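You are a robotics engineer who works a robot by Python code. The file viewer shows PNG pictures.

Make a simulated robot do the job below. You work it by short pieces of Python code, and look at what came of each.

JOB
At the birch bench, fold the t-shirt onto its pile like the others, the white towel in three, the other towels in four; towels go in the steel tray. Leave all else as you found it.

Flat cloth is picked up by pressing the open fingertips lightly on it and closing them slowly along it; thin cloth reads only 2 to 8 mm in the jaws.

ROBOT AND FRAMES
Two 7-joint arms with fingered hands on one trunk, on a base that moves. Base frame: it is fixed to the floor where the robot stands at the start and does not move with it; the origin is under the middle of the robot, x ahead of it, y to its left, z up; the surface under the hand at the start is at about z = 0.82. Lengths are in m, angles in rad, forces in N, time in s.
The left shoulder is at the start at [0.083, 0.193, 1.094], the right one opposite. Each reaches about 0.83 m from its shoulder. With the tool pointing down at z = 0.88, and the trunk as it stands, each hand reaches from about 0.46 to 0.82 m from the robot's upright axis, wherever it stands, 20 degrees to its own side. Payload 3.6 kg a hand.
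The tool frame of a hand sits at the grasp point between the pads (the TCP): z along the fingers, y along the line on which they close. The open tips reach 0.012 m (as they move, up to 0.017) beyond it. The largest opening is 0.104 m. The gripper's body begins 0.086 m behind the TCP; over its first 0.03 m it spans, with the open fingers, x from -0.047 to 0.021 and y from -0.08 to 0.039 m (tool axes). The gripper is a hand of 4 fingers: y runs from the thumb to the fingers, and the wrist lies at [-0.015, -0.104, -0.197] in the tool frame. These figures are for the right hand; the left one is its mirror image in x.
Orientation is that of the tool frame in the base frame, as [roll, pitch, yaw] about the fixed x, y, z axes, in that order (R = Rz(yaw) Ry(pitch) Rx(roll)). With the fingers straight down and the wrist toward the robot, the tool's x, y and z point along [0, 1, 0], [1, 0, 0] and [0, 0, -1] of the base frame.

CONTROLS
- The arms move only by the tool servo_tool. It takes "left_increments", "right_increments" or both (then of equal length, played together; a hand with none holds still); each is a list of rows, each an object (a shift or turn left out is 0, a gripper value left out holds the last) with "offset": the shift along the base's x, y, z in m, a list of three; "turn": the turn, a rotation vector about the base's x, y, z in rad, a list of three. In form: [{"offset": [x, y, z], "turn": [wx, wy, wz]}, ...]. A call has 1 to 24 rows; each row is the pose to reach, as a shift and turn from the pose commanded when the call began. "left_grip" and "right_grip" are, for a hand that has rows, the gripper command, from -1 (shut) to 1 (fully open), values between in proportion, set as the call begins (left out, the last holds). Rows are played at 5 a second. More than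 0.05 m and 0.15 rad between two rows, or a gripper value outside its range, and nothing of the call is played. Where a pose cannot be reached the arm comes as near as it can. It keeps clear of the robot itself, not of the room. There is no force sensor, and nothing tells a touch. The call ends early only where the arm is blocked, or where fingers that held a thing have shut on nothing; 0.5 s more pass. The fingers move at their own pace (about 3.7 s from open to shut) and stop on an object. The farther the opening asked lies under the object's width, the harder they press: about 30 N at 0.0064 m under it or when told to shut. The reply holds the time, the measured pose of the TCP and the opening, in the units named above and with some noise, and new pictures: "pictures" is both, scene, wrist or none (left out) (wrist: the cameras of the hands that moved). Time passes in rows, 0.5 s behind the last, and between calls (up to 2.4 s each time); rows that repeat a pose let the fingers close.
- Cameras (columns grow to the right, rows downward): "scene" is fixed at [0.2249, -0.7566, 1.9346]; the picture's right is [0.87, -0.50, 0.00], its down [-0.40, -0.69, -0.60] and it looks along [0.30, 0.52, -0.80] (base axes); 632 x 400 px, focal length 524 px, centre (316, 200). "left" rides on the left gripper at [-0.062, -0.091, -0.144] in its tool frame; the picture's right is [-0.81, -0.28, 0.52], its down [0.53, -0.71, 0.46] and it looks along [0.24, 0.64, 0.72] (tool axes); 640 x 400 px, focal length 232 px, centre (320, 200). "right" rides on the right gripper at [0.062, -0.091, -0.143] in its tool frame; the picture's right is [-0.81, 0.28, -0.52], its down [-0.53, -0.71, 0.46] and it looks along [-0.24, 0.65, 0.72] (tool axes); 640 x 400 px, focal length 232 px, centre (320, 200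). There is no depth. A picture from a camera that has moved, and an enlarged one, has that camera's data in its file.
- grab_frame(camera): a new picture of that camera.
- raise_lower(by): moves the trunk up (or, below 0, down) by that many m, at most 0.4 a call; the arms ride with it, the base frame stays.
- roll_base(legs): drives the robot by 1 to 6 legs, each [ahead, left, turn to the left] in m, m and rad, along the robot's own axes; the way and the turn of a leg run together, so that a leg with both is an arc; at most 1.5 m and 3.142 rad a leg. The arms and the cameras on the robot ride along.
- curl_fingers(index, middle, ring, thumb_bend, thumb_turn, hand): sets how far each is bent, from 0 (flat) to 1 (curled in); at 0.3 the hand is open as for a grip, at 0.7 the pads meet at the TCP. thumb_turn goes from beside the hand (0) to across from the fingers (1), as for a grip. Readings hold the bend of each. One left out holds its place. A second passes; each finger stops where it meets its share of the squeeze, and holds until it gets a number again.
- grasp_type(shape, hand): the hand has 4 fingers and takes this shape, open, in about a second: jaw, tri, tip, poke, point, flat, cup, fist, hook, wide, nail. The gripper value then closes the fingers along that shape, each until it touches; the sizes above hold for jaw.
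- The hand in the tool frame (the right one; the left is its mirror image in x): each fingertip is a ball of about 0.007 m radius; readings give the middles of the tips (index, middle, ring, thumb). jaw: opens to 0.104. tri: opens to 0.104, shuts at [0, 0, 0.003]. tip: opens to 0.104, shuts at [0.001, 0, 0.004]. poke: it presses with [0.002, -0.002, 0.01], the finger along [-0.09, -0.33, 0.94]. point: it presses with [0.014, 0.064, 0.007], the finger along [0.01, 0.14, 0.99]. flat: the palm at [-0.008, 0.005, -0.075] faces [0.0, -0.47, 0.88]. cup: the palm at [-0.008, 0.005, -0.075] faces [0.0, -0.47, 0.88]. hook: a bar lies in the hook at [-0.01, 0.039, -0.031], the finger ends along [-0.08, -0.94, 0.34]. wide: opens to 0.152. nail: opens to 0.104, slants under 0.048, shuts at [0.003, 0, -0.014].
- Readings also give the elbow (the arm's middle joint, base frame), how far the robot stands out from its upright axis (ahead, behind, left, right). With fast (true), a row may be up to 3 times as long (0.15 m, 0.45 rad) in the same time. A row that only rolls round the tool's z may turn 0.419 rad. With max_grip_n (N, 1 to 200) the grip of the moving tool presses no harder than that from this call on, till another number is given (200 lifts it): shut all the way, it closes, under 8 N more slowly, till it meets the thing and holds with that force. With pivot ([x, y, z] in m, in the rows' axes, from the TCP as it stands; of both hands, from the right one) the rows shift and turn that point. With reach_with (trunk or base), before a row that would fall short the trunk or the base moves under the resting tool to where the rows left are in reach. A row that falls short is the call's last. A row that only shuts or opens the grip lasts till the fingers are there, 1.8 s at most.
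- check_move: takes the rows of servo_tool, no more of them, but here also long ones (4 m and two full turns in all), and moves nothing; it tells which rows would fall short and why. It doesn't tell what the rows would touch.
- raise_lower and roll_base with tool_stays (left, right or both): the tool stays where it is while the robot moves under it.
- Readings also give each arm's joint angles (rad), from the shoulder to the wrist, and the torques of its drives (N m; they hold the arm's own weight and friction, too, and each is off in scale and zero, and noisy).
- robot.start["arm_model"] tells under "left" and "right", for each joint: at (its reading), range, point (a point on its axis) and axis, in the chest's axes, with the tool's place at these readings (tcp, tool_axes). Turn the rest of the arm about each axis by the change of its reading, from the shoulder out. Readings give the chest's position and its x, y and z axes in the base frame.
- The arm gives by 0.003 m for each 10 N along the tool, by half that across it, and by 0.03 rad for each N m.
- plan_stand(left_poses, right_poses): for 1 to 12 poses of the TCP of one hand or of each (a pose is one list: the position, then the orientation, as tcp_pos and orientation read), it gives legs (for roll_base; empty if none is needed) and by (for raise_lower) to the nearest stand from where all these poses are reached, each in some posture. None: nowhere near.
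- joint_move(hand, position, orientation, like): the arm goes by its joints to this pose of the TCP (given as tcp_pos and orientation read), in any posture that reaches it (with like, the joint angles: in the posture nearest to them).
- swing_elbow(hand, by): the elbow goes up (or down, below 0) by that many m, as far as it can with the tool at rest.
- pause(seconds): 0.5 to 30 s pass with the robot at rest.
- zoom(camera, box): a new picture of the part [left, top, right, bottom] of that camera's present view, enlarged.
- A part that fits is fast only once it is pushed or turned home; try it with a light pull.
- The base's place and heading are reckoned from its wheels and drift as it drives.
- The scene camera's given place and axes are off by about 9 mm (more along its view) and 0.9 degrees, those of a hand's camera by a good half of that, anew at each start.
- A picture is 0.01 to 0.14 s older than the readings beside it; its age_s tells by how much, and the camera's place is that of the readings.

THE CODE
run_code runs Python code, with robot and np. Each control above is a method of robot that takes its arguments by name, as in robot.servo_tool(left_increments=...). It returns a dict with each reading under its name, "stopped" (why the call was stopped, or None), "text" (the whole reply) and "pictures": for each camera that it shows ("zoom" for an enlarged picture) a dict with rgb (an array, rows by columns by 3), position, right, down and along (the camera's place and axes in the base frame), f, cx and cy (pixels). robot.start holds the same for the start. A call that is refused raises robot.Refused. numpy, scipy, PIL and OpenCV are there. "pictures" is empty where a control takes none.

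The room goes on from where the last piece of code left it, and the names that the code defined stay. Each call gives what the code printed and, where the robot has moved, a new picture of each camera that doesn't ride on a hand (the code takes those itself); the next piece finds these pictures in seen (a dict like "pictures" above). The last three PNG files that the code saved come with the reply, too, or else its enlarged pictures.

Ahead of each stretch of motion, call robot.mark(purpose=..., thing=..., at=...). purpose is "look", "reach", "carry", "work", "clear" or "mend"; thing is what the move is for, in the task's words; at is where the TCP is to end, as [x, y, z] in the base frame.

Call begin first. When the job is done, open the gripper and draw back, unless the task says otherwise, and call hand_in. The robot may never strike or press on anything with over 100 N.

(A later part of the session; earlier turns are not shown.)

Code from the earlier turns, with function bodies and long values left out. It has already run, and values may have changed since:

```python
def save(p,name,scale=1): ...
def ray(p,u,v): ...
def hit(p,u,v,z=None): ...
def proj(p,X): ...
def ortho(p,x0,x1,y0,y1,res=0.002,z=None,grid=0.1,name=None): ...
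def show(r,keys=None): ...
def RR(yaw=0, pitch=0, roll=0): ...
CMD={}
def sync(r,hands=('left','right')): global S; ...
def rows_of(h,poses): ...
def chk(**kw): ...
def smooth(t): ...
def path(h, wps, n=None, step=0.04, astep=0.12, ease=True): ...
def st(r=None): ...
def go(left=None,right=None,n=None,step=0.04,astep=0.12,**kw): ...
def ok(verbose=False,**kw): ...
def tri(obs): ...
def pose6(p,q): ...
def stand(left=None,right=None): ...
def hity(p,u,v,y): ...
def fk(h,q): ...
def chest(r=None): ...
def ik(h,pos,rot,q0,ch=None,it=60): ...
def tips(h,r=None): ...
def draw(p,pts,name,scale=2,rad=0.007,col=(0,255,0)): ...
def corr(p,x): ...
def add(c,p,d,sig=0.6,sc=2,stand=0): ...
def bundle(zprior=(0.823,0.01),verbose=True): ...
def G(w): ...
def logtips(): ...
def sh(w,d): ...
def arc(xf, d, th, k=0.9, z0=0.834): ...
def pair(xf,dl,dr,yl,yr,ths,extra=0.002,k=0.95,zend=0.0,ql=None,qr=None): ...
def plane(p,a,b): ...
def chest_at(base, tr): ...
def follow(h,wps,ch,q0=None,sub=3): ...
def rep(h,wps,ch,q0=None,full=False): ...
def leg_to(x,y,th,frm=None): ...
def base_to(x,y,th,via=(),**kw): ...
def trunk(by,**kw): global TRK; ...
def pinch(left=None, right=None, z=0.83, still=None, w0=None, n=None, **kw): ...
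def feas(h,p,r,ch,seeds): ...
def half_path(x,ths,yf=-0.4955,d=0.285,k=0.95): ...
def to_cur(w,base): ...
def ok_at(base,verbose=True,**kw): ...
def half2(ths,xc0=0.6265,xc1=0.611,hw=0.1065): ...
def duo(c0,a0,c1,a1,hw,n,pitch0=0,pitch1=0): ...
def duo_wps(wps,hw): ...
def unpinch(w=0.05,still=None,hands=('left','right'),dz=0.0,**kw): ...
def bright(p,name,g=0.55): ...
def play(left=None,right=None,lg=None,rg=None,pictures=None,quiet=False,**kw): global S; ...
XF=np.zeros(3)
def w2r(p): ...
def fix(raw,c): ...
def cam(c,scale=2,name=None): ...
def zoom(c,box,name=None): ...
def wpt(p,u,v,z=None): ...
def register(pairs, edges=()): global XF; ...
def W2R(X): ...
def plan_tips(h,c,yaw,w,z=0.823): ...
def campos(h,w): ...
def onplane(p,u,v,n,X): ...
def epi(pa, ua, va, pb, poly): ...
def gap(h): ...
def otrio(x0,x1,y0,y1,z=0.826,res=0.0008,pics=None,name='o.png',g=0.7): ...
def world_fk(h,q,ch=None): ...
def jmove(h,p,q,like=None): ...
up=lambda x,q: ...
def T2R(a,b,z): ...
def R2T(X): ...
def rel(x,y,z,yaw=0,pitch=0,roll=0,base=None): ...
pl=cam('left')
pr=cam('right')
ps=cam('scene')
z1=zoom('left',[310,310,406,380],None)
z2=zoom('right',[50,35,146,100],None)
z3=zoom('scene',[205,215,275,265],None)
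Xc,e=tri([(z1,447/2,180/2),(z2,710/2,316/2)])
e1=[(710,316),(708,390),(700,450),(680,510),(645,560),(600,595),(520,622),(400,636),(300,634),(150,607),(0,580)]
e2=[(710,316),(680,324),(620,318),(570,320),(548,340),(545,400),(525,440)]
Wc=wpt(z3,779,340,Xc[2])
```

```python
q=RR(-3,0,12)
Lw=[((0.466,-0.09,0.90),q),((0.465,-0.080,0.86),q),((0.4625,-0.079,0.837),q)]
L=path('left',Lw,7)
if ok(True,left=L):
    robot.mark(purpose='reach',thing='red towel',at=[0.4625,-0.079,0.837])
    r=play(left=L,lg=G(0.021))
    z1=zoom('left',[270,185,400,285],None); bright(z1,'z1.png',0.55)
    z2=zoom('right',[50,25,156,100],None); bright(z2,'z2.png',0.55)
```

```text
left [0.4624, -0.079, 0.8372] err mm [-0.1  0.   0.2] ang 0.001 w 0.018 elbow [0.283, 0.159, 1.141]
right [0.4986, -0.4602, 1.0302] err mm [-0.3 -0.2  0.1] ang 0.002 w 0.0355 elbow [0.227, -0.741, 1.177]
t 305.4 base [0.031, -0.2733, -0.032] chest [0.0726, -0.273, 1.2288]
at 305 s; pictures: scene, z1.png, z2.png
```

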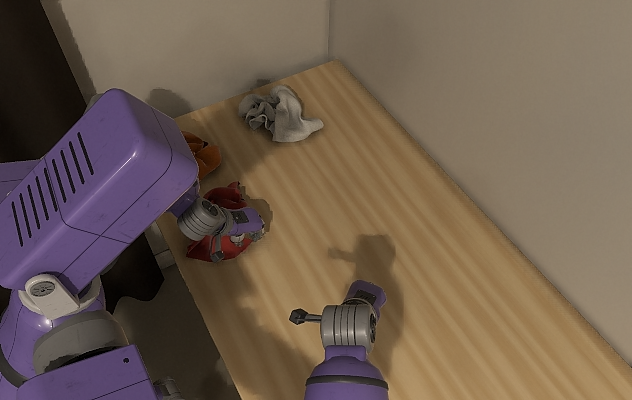

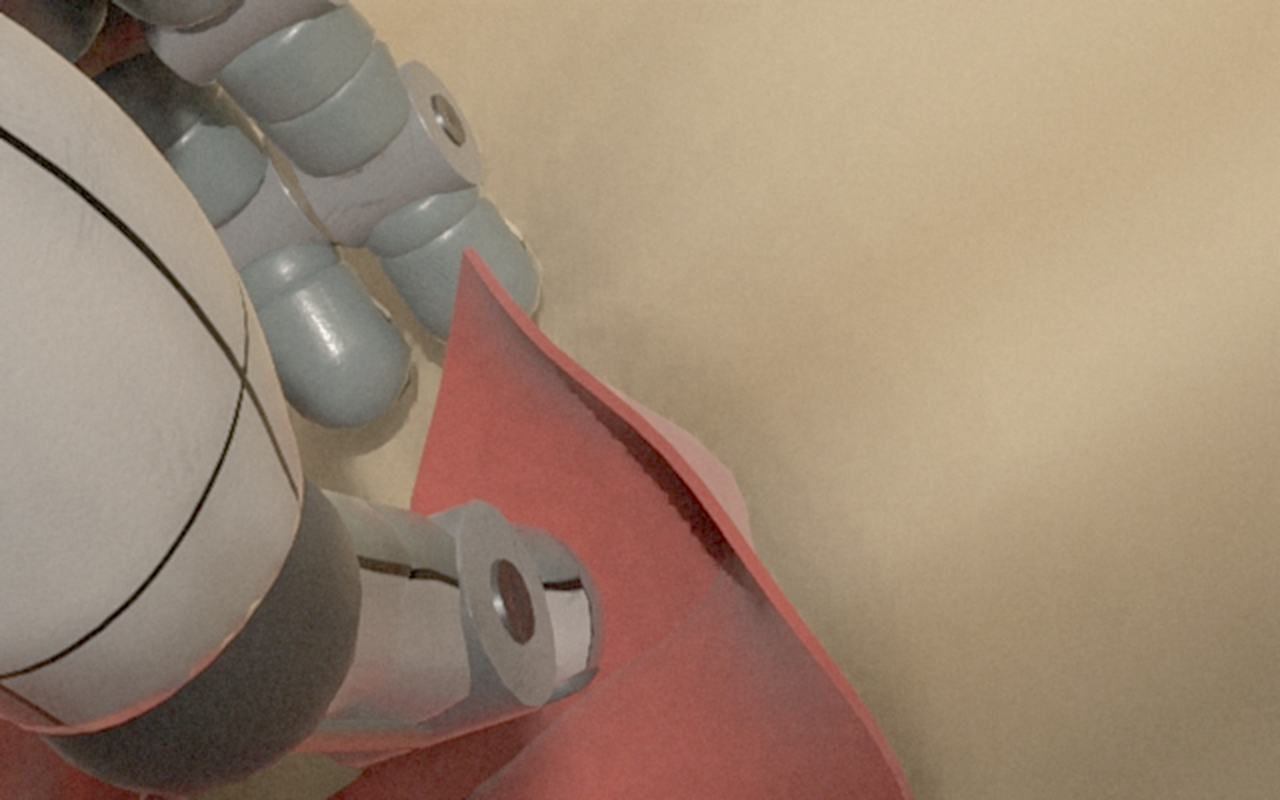

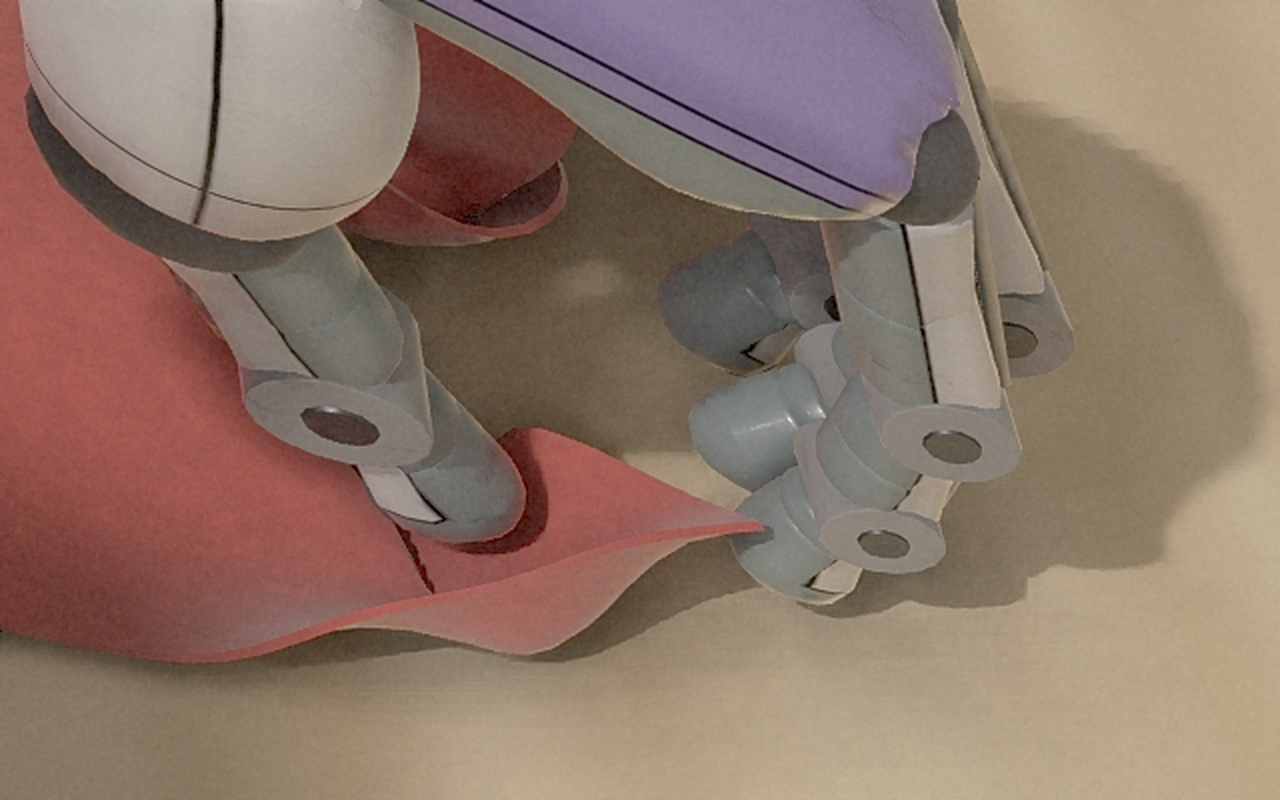

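```python
X,e=tri([(z1,468/2,250/2),(z2,763/2,527/2)]); print(X,e)
e1=[(763,527),(690,533),(620,548),(520,583),(430,600),(350,622),(230,655)]
for u,v in[(520,318),(580,380),(640,428),(700,495),(750,570)]: print('e1',epi(z1,u,v,z2,e1))
e2=[(763,527),(680,490),(600,455),(540,428),(505,435)]
for u,v in[(452,330),(435,410),(413,495)]: print('e2',epi(z1,u,v,z2,e2))
print(np.round(tips('left'),4))
```

```text
[ 0.477  -0.0895  0.8386] [array([1. , 0.2]), array([ 0.1, -0.7])]
e1 (array([ 0.4668, -0.0913,  0.8378]), 0.6)
e1 (array([ 0.4578, -0.0937,  0.8362]), 0.9)
e1 (array([ 0.4501, -0.0967,  0.8351]), 0.6)
e1 (array([ 0.4417, -0.0986,  0.8337]), 0.9)
e1 (array([ 0.4348, -0.0982,  0.8305]), 0.6)
e2 (array([ 0.4647, -0.0887,  0.8456]), 0.1)
e2 (array([ 0.4602, -0.0828,  0.8442]), 0.1)
e2 (array([ 0.4581, -0.0737,  0.8396]), 3.6)
[[ 0.4791 -0.0852  0.8321]
 [ 0.4805 -0.0684  0.8357]
 [ 0.4818 -0.0532  0.8432]
 [ 0.4442 -0.0763  0.835 ]]
at 305 s; pictures: none, as the robot has not moved
```

```python
r=pinch(left=True,z=0.836,still={'left':'thumb'},max_grip_n=15)
print(gap('left'))
z1=zoom('left',[270,185,400,285],None); bright(z1,'z1.png',0.55)
z2=zoom('right',[50,25,156,100],None); bright(z2,'z2.png',0.55)
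```

```text
left [0.4531, -0.0786, 0.8365] err mm [-0.4 -0.1  0.5] ang 0.001 w 0.0 elbow [0.28, 0.161, 1.14]
right [0.4984, -0.4602, 1.0302] err mm [-0.5 -0.2  0.1] ang 0.000 w 0.0355 elbow [0.227, -0.741, 1.177]
t 307.0 base [0.031, -0.2733, -0.032] chest [0.0725, -0.273, 1.2288]
[0.0138 0.0127 0.0121 0.0089]
at 307 s; pictures: scene, z1.png, z2.png
```

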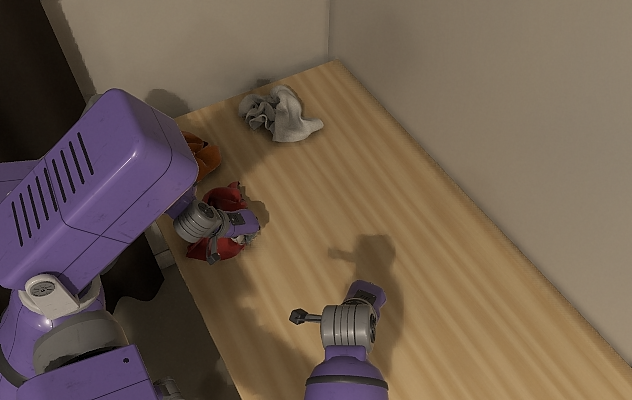

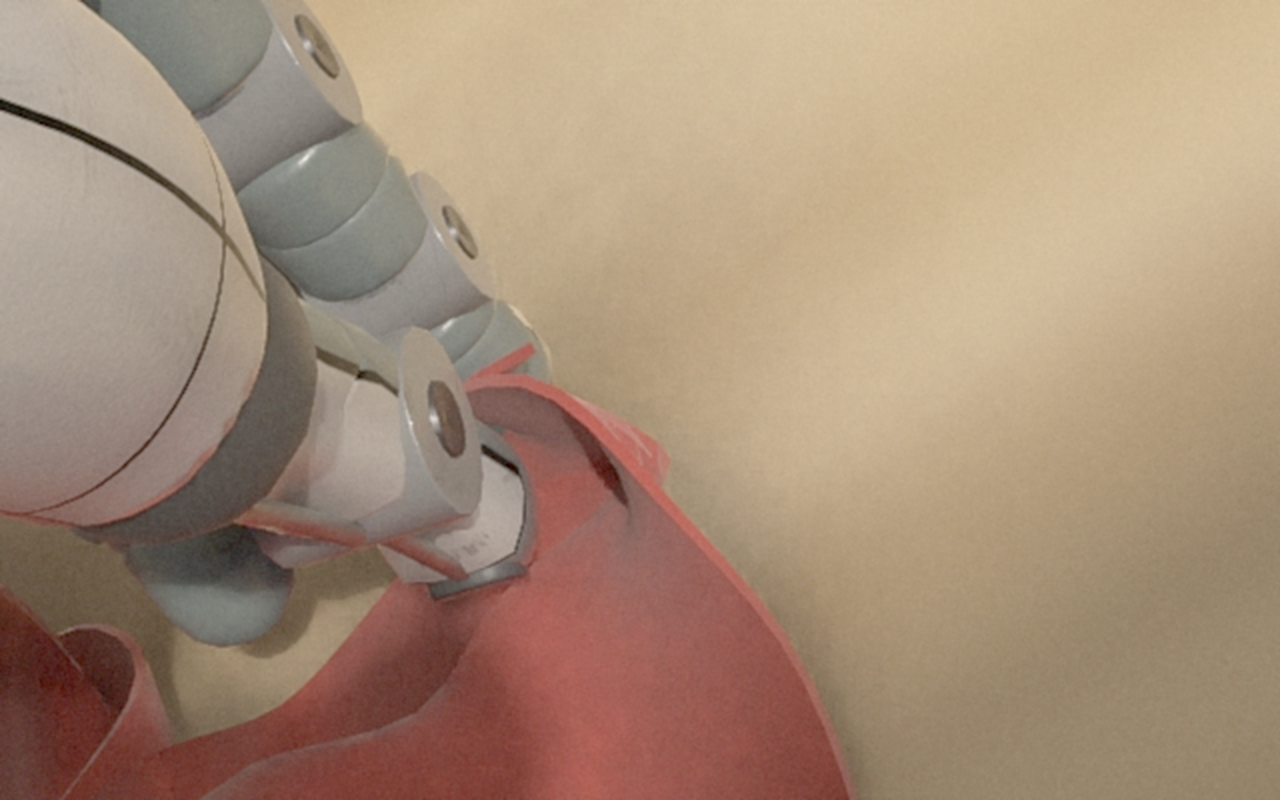

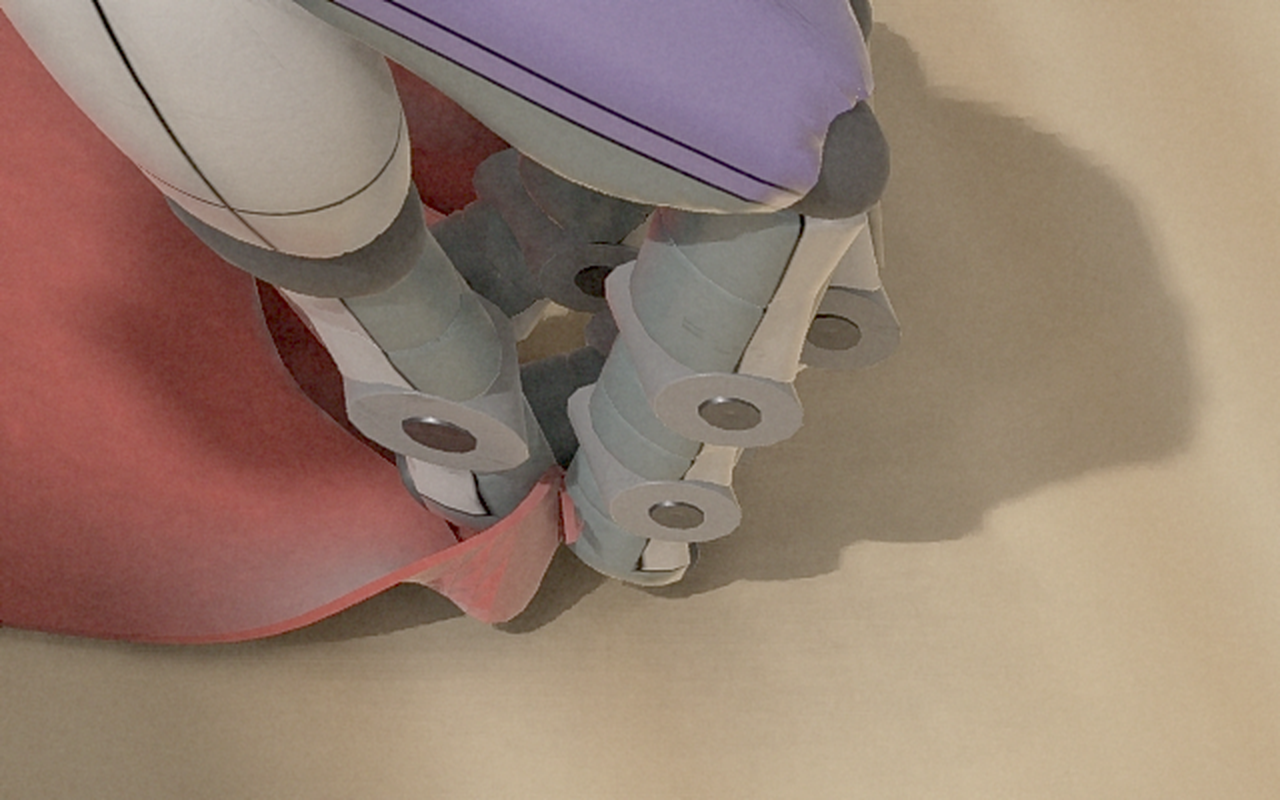

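```python
robot.mark(purpose='work',thing='red towel',at=[0.57,-0.22,1.22])
r=go(left=[((0.465,-0.09,0.89),RR(-2,0,6)),((0.485,-0.11,0.96),RR(0,0,0))],n=4)
print(gap('left'))
pl=cam('left',0); bright(pl,'left.png',0.6)
z2=zoom('right',[20,0,220,120],None); bright(z2,'z2.png',0.55)
```

```text
left [0.4846, -0.11, 0.9606] err mm [-0.4  0.   0.6] ang 0.004 w 0.0 elbow [0.278, 0.174, 1.193]
right [0.4985, -0.4601, 1.0302] err mm [-0.4 -0.1  0.1] ang 0.000 w 0.0355 elbow [0.227, -0.741, 1.178]
t 308.5 base [0.031, -0.2733, -0.032] chest [0.0722, -0.2729, 1.2297]
[0.0139 0.011  0.0125 0.0075]
at 309 s; pictures: scene, left.png, z2.png
```

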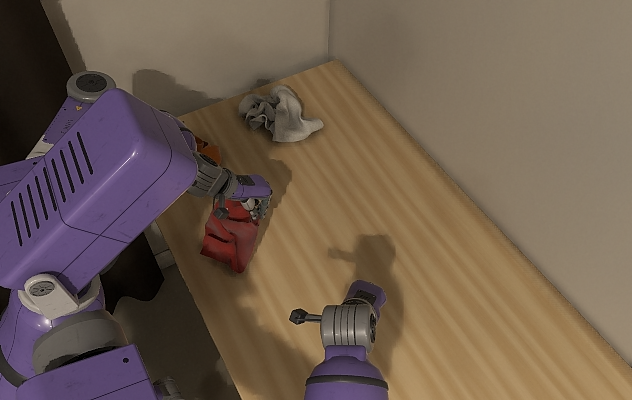

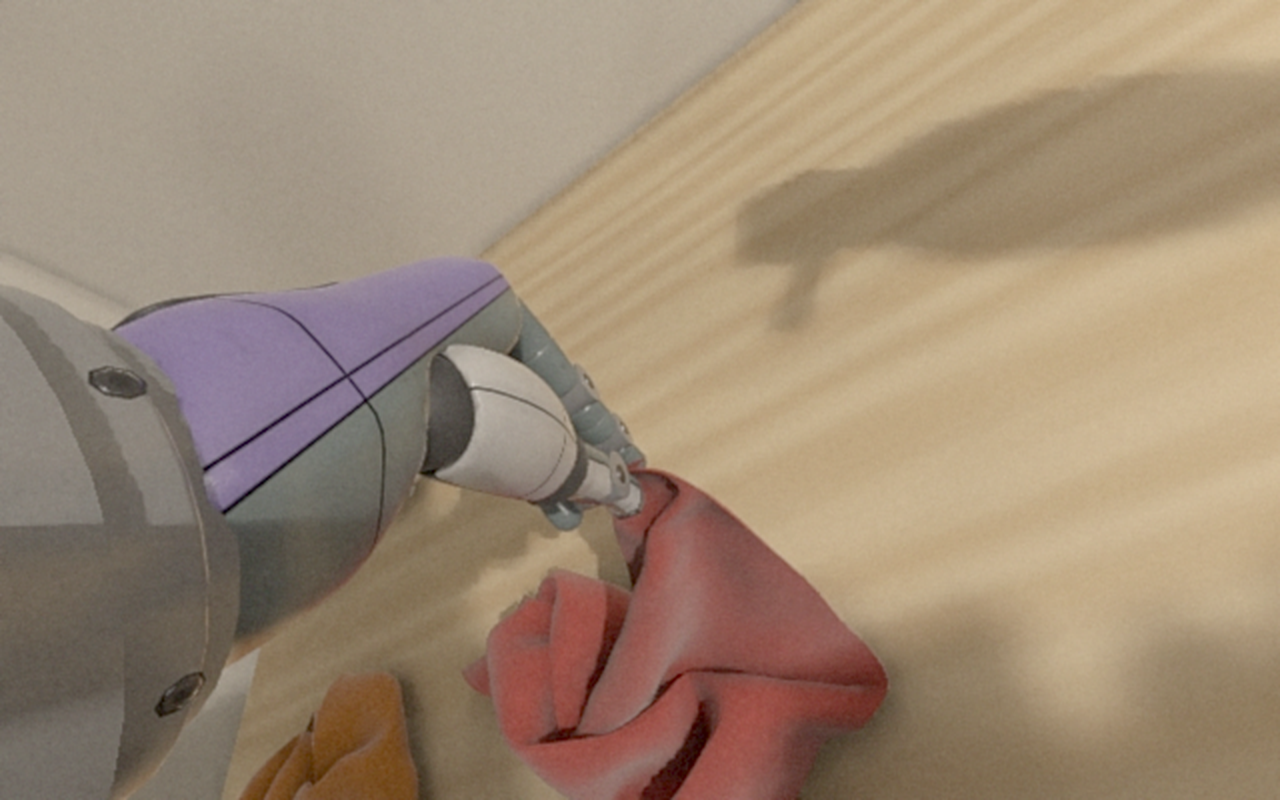

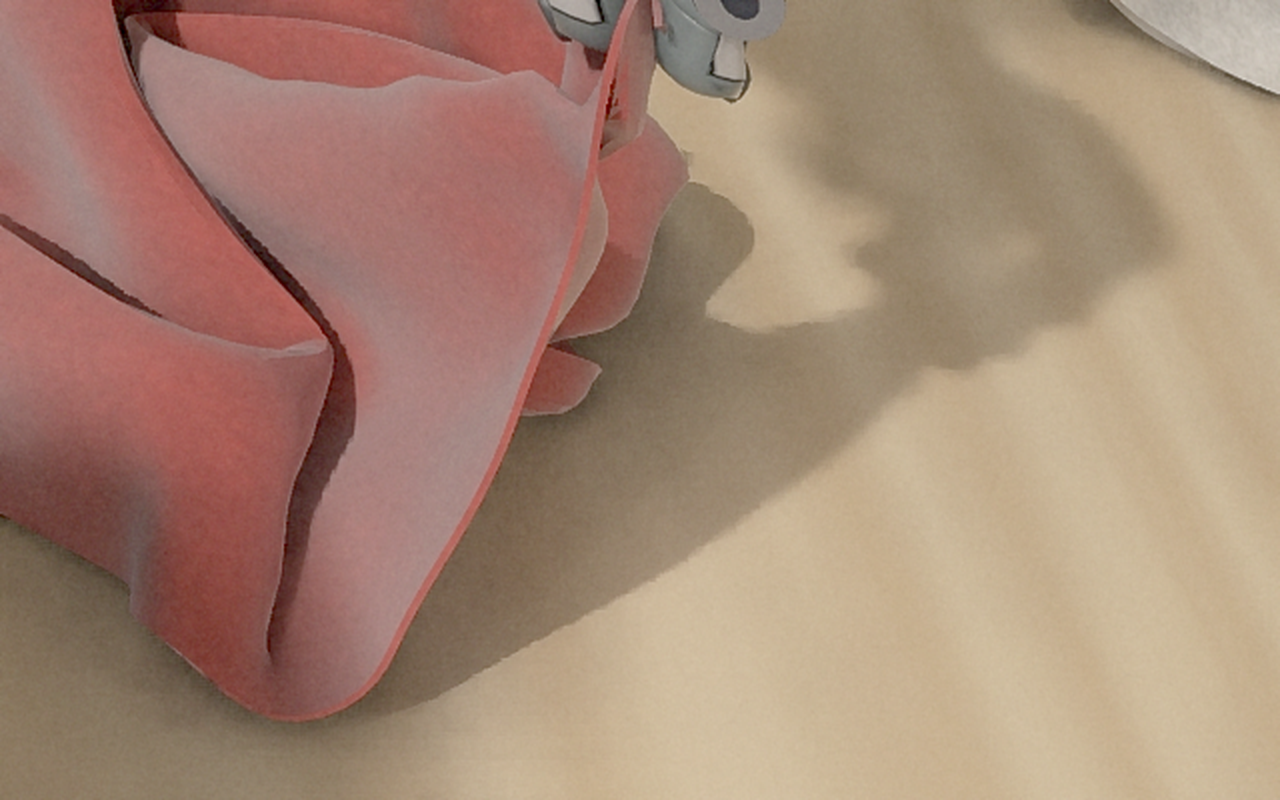

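```python
Lw=[((0.52,-0.15,1.09),RR(0,8,0)),((0.57,-0.21,1.235),RR(0,15,0))]
Rw=[((0.56,-0.43,0.99),RR(25,0,45))]
L=path('left',Lw,9);R=path('right',Rw,9)
print(rep('right',Rw,chest(),full=True))
if ok(True,left=L,right=R):
    r=play(left=L,right=R)
    print(gap('left'))
    r=robot.pause(seconds=0.5) if False else r
    pl=cam('left',0); bright(pl,'left.png',0.6); pr=cam('right',0); bright(pr,'right.png',0.6)
    zs=zoom('scene',[220,90,420,330],None); bright(zs,'z1.png',0.6)
```

```text
[ 0.56 -0.43  0.99] 0.000 [ 1.4   0.93 -1.05  1.5   2.01 -0.94  0.02] [ 0.26 -0.71  1.12]
ok
left [0.569, -0.2105, 1.2358] err mm [-1.  -0.5  0.8] ang 0.004 w 0.0 elbow [0.356, 0.073, 1.311]
right [0.5597, -0.4299, 0.9904] err mm [-0.3  0.1  0.4] ang 0.002 w 0.0355 elbow [0.256, -0.706, 1.116]
t 311.2 base [0.031, -0.2734, -0.032] chest [0.0724, -0.273, 1.2294]
[0.0139 0.011  0.0125 0.0075]
at 313 s; pictures: scene, left.png, right.png, z1.png
```

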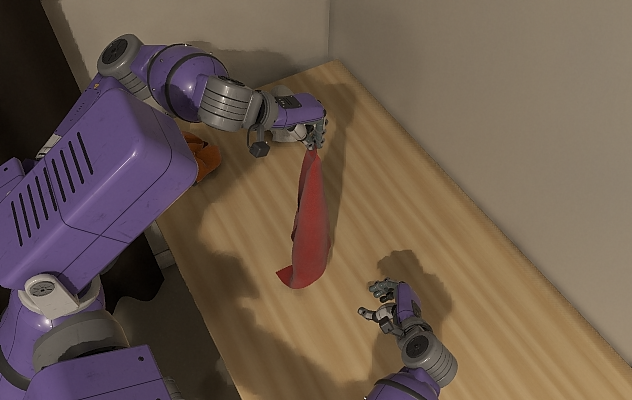

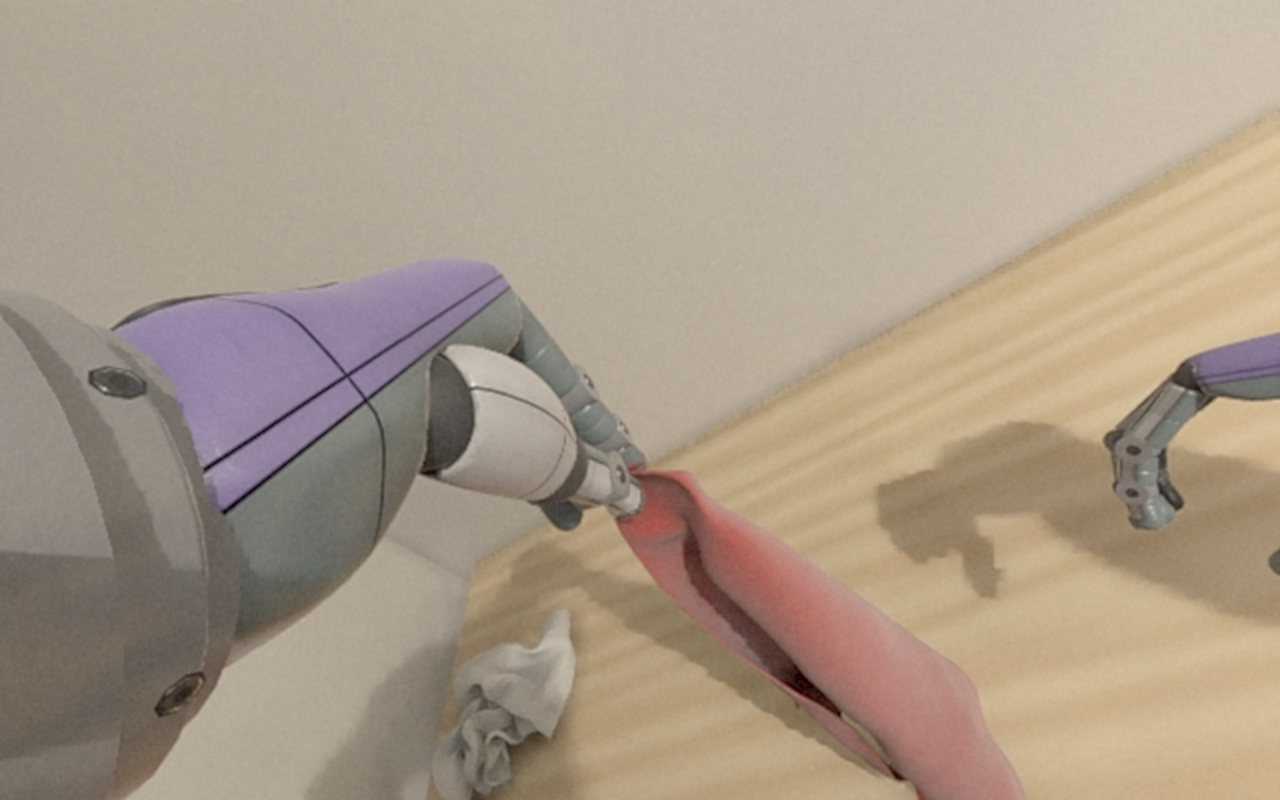

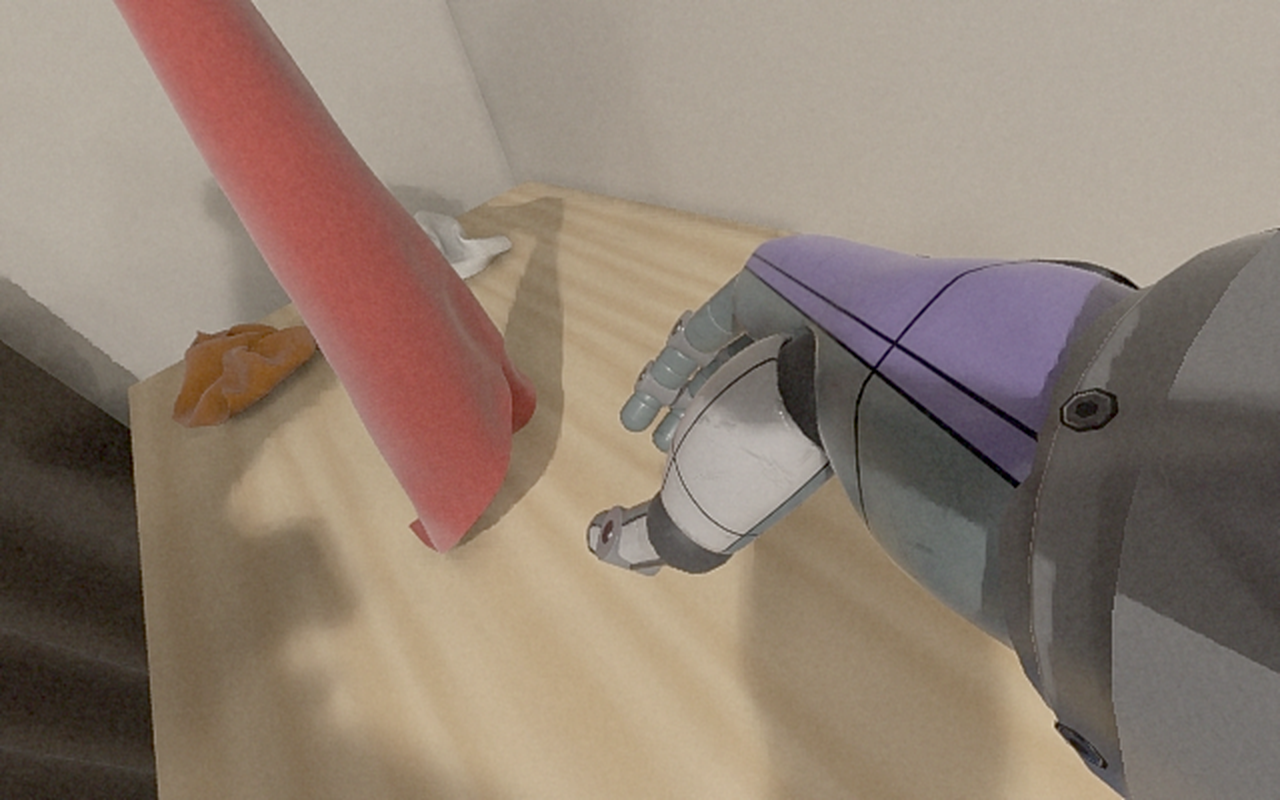

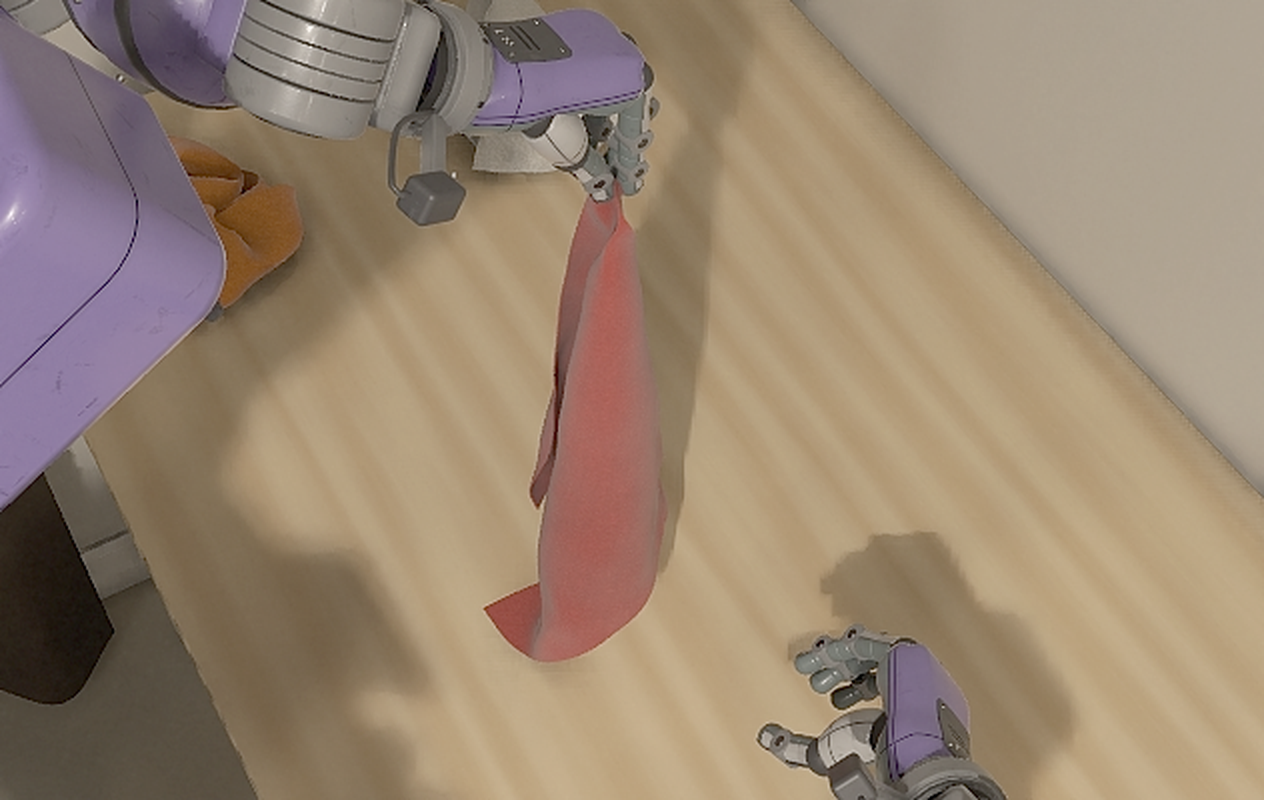

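```python
z1=zoom('left',[300,220,540,400],None); bright(z1,'z1.png',0.6)
z2=zoom('right',[150,130,310,290],None); bright(z2,'z2.png',0.6)
z3=zoom('scene',[260,195,365,295],None); bright(z3,'z3.png',0.6)
```

```text
at 315 s; pictures: z1.png, z2.png, z3.png
```

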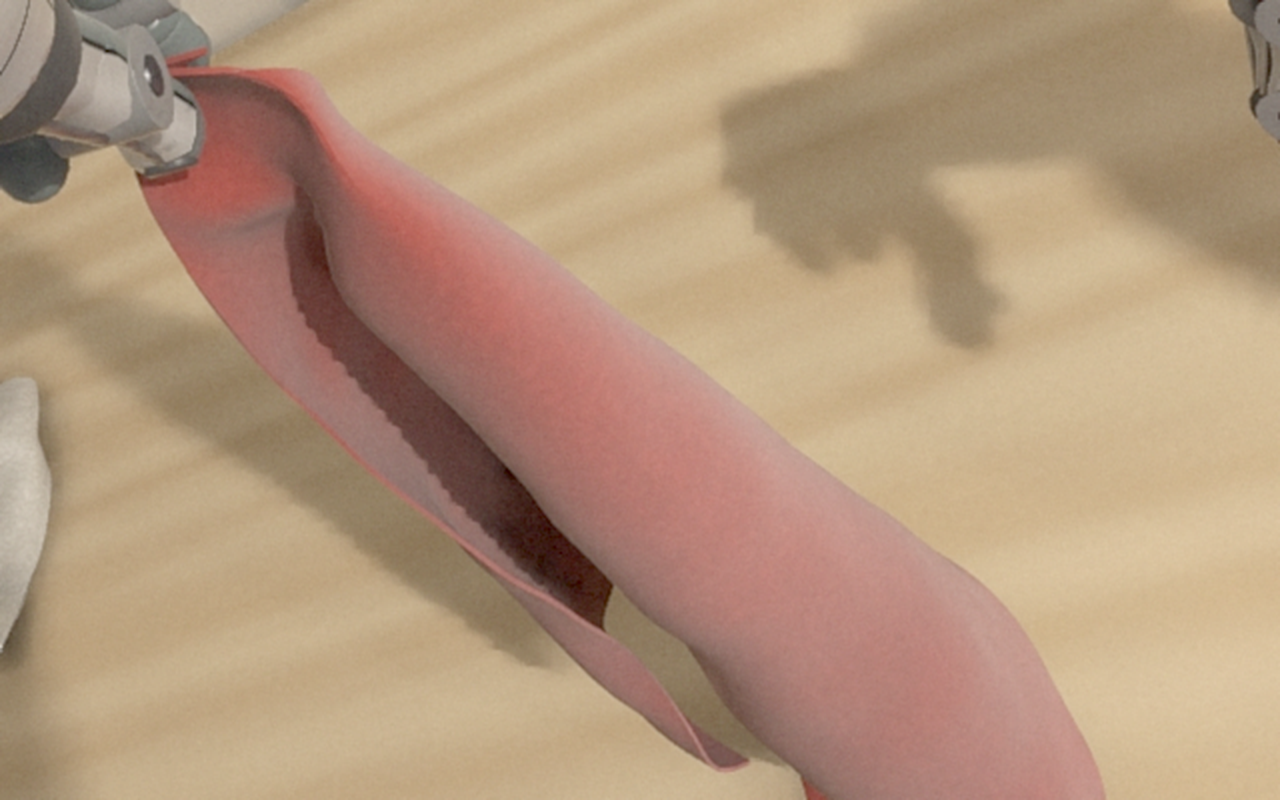

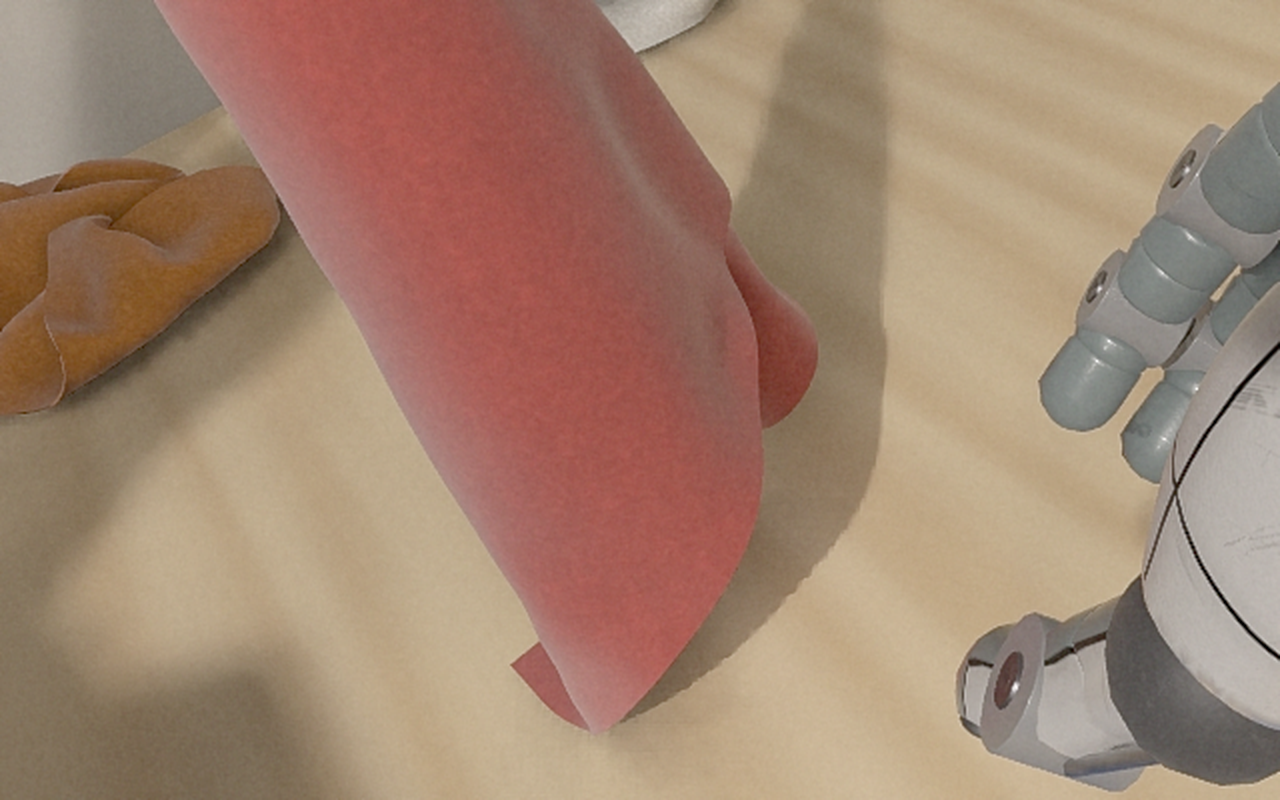

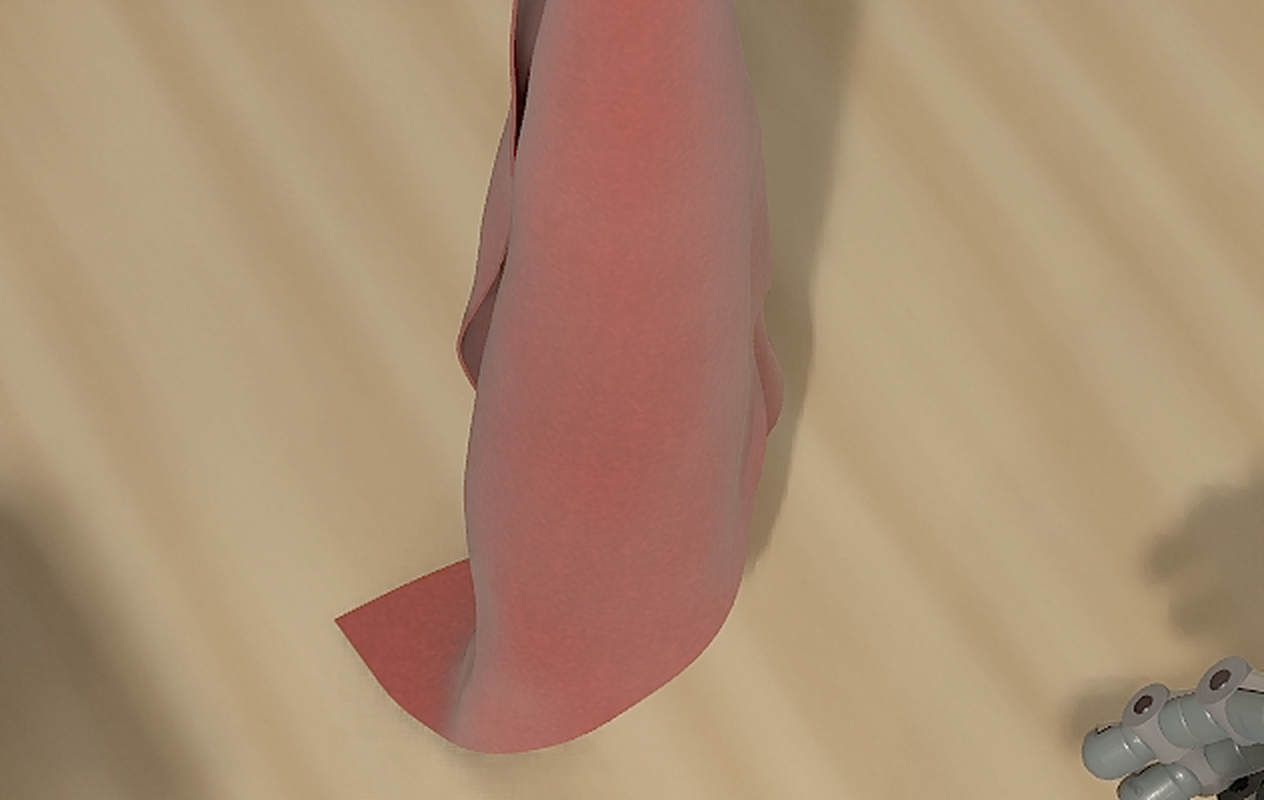

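```python
e2s=[(515,0),(513,80),(517,150),(513,230),(500,268),(478,300),(460,340),(462,362),(475,388)]
for u,v in[(460,540),(520,585),(600,632),(650,672),(685,722),(705,755),(725,768),(748,762)]: print('e2',(u,v),epi(z1,u,v,z3,e2s))
print('D',tri([(z2,511/2,664/2),(z3,335/2,620/2)]))
for yw in(60,90,110,130):
    for P_ in[(0.62,-0.2,1.2),(0.66,-0.27,0.96),(0.56,-0.16,0.845)]:
        Lw=[(CMD['left'][0],RR(20,10)),(P_,RR(yw/2)),(P_,RR(yw))]
        o=follow('left',Lw,chest()); print(yw,P_,'%.3f'%o[-1][0],np.round(o[-1][1],2),np.round(o[-1][2],2))
```

```text
e2 (460, 540) (array([ 0.5543, -0.1797,  1.063 ]), 0.4)
e2 (520, 585) (array([ 0.5537, -0.1792,  1.0235]), 0.0)
e2 (600, 632) (array([ 0.5491, -0.1854,  0.9824]), 0.3)
e2 (650, 672) (array([ 0.5399, -0.1913,  0.9679]), 0.2)
e2 (685, 722) (array([ 0.5301, -0.1918,  0.9528]), 0.2)
e2 (705, 755) (array([ 0.5273, -0.1878,  0.9258]), 5.4)
e2 (725, 768) (array([ 0.5206, -0.1943,  0.9383]), 16.2)
e2 (748, 762) (array([ 0.5169, -0.2041,  0.9549]), 11.6)
D (array([ 0.4796, -0.1897,  0.8232]), [array([ 0.4, -1.4]), array([-0.7,  1.3])])
60 (0.62, -0.2, 1.2) 0.000 [ 2.37  0.21 -1.63  1.19  1.31 -2.01  1.89] [ 0.39 -0.05  1.34]
60 (0.66, -0.27, 0.96) 0.000 [ 1.86 -0.05 -1.6   0.86  0.91 -1.75  1.97] [ 0.4  -0.14  1.19]
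60 (0.56, -0.16, 0.845) 0.000 [ 1.62  0.43 -1.66  1.58  0.76 -1.78  2.29] [0.38 0.01 1.12]
90 (0.62, -0.2, 1.2) 0.000 [ 2.5  -0.07 -2.13  0.73  1.81 -2.01  2.13] [ 0.37 -0.14  1.36]
90 (0.66, -0.27, 0.96) 0.018 [ 1.87 -0.23 -1.59  0.47  1.02 -1.88  2.24] [ 0.37 -0.23  1.19]
90 (0.56, -0.16, 0.845) 0.000 [ 1.59  0.29 -1.56  1.29  0.93 -1.94  2.61] [ 0.39 -0.03  1.11]
110 (0.62, -0.2, 1.2) 0.019 [ 2.54 -0.19 -2.57  0.59  2.29 -2.01  2.31] [ 0.36 -0.17  1.36]
110 (0.66, -0.27, 0.96) 0.051 [ 1.89 -0.4  -1.59  0.03  1.07 -1.91  2.33] [ 0.39 -0.2   1.2 ]
110 (0.56, -0.16, 0.845) 0.000 [ 1.58  0.2  -1.48  1.06  1.02 -2.    2.8 ] [ 0.39 -0.06  1.1 ]
130 (0.62, -0.2, 1.2) 0.049 [ 2.56 -0.13 -2.57  0.69  2.45 -2.01  2.68] [ 0.36 -0.15  1.37]
130 (0.66, -0.27, 0.96) 0.069 [ 1.91 -0.31 -1.58  0.16  1.28 -1.97  2.72] [ 0.4  -0.17  1.2 ]
130 (0.56, -0.16, 0.845) 0.000 [ 1.6   0.13 -1.45  0.82  1.16 -2.01  3.  ] [ 0.39 -0.08  1.11]
at 315 s; pictures: none, as the robot has not moved
```

```python
Lw=[((0.57,-0.19,1.245),RR(52,20))]
Rw=[((0.535,-0.37,0.975),RR(10,0,55))]
print(rep('left',Lw,chest(),full=True)); print(rep('right',Rw,chest(),full=True))
L=path('left',Lw,8);R=path('right',Rw,8)
if ok(True,left=L,right=R):
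    robot.mark(purpose='reach',thing='red towel',at=[0.53,-0.22,0.955])
    r=play(left=L,right=R,rg=G(0.026))
    print(gap('left'))
    pl=cam('left',0); pr=cam('right',0)
    z1=zoom('left',[300,220,540,400],None); bright(z1,'z1.png',0.6)
    z2=zoom('right',[130,90,350,300],None); bright(z2,'z2.png',0.6)
    z3=zoom('scene',[250,180,375,295],None); bright(z3,'z3.png',0.6)
```

```text
[ 0.57 -0.19  1.25] 0.000 [ 2.64  0.24 -1.86  1.6   1.35 -2.01  2.02] [ 0.35 -0.04  1.41]
ok
    [ 0.54 -0.37  0.98] 0.000 [ 1.24  1.   -1.09  1.82  1.75 -0.51  0.52] [ 0.23 -0.72  1.1 ]
ok
left [0.5696, -0.1903, 1.2457] err mm [-0.4 -0.3  0.7] ang 0.005 w 0.0 elbow [0.347, -0.044, 1.408]
right [0.5347, -0.3704, 0.9751] err mm [-0.3 -0.4  0.1] ang 0.003 w 0.027 elbow [0.225, -0.72, 1.104]
t 316.7 base [0.031, -0.2733, -0.032] chest [0.0722, -0.2731, 1.2297]
[0.0155 0.0104 0.0135 0.0083]
at 319 s; pictures: scene, z1.png, z2.png, z3.png
```

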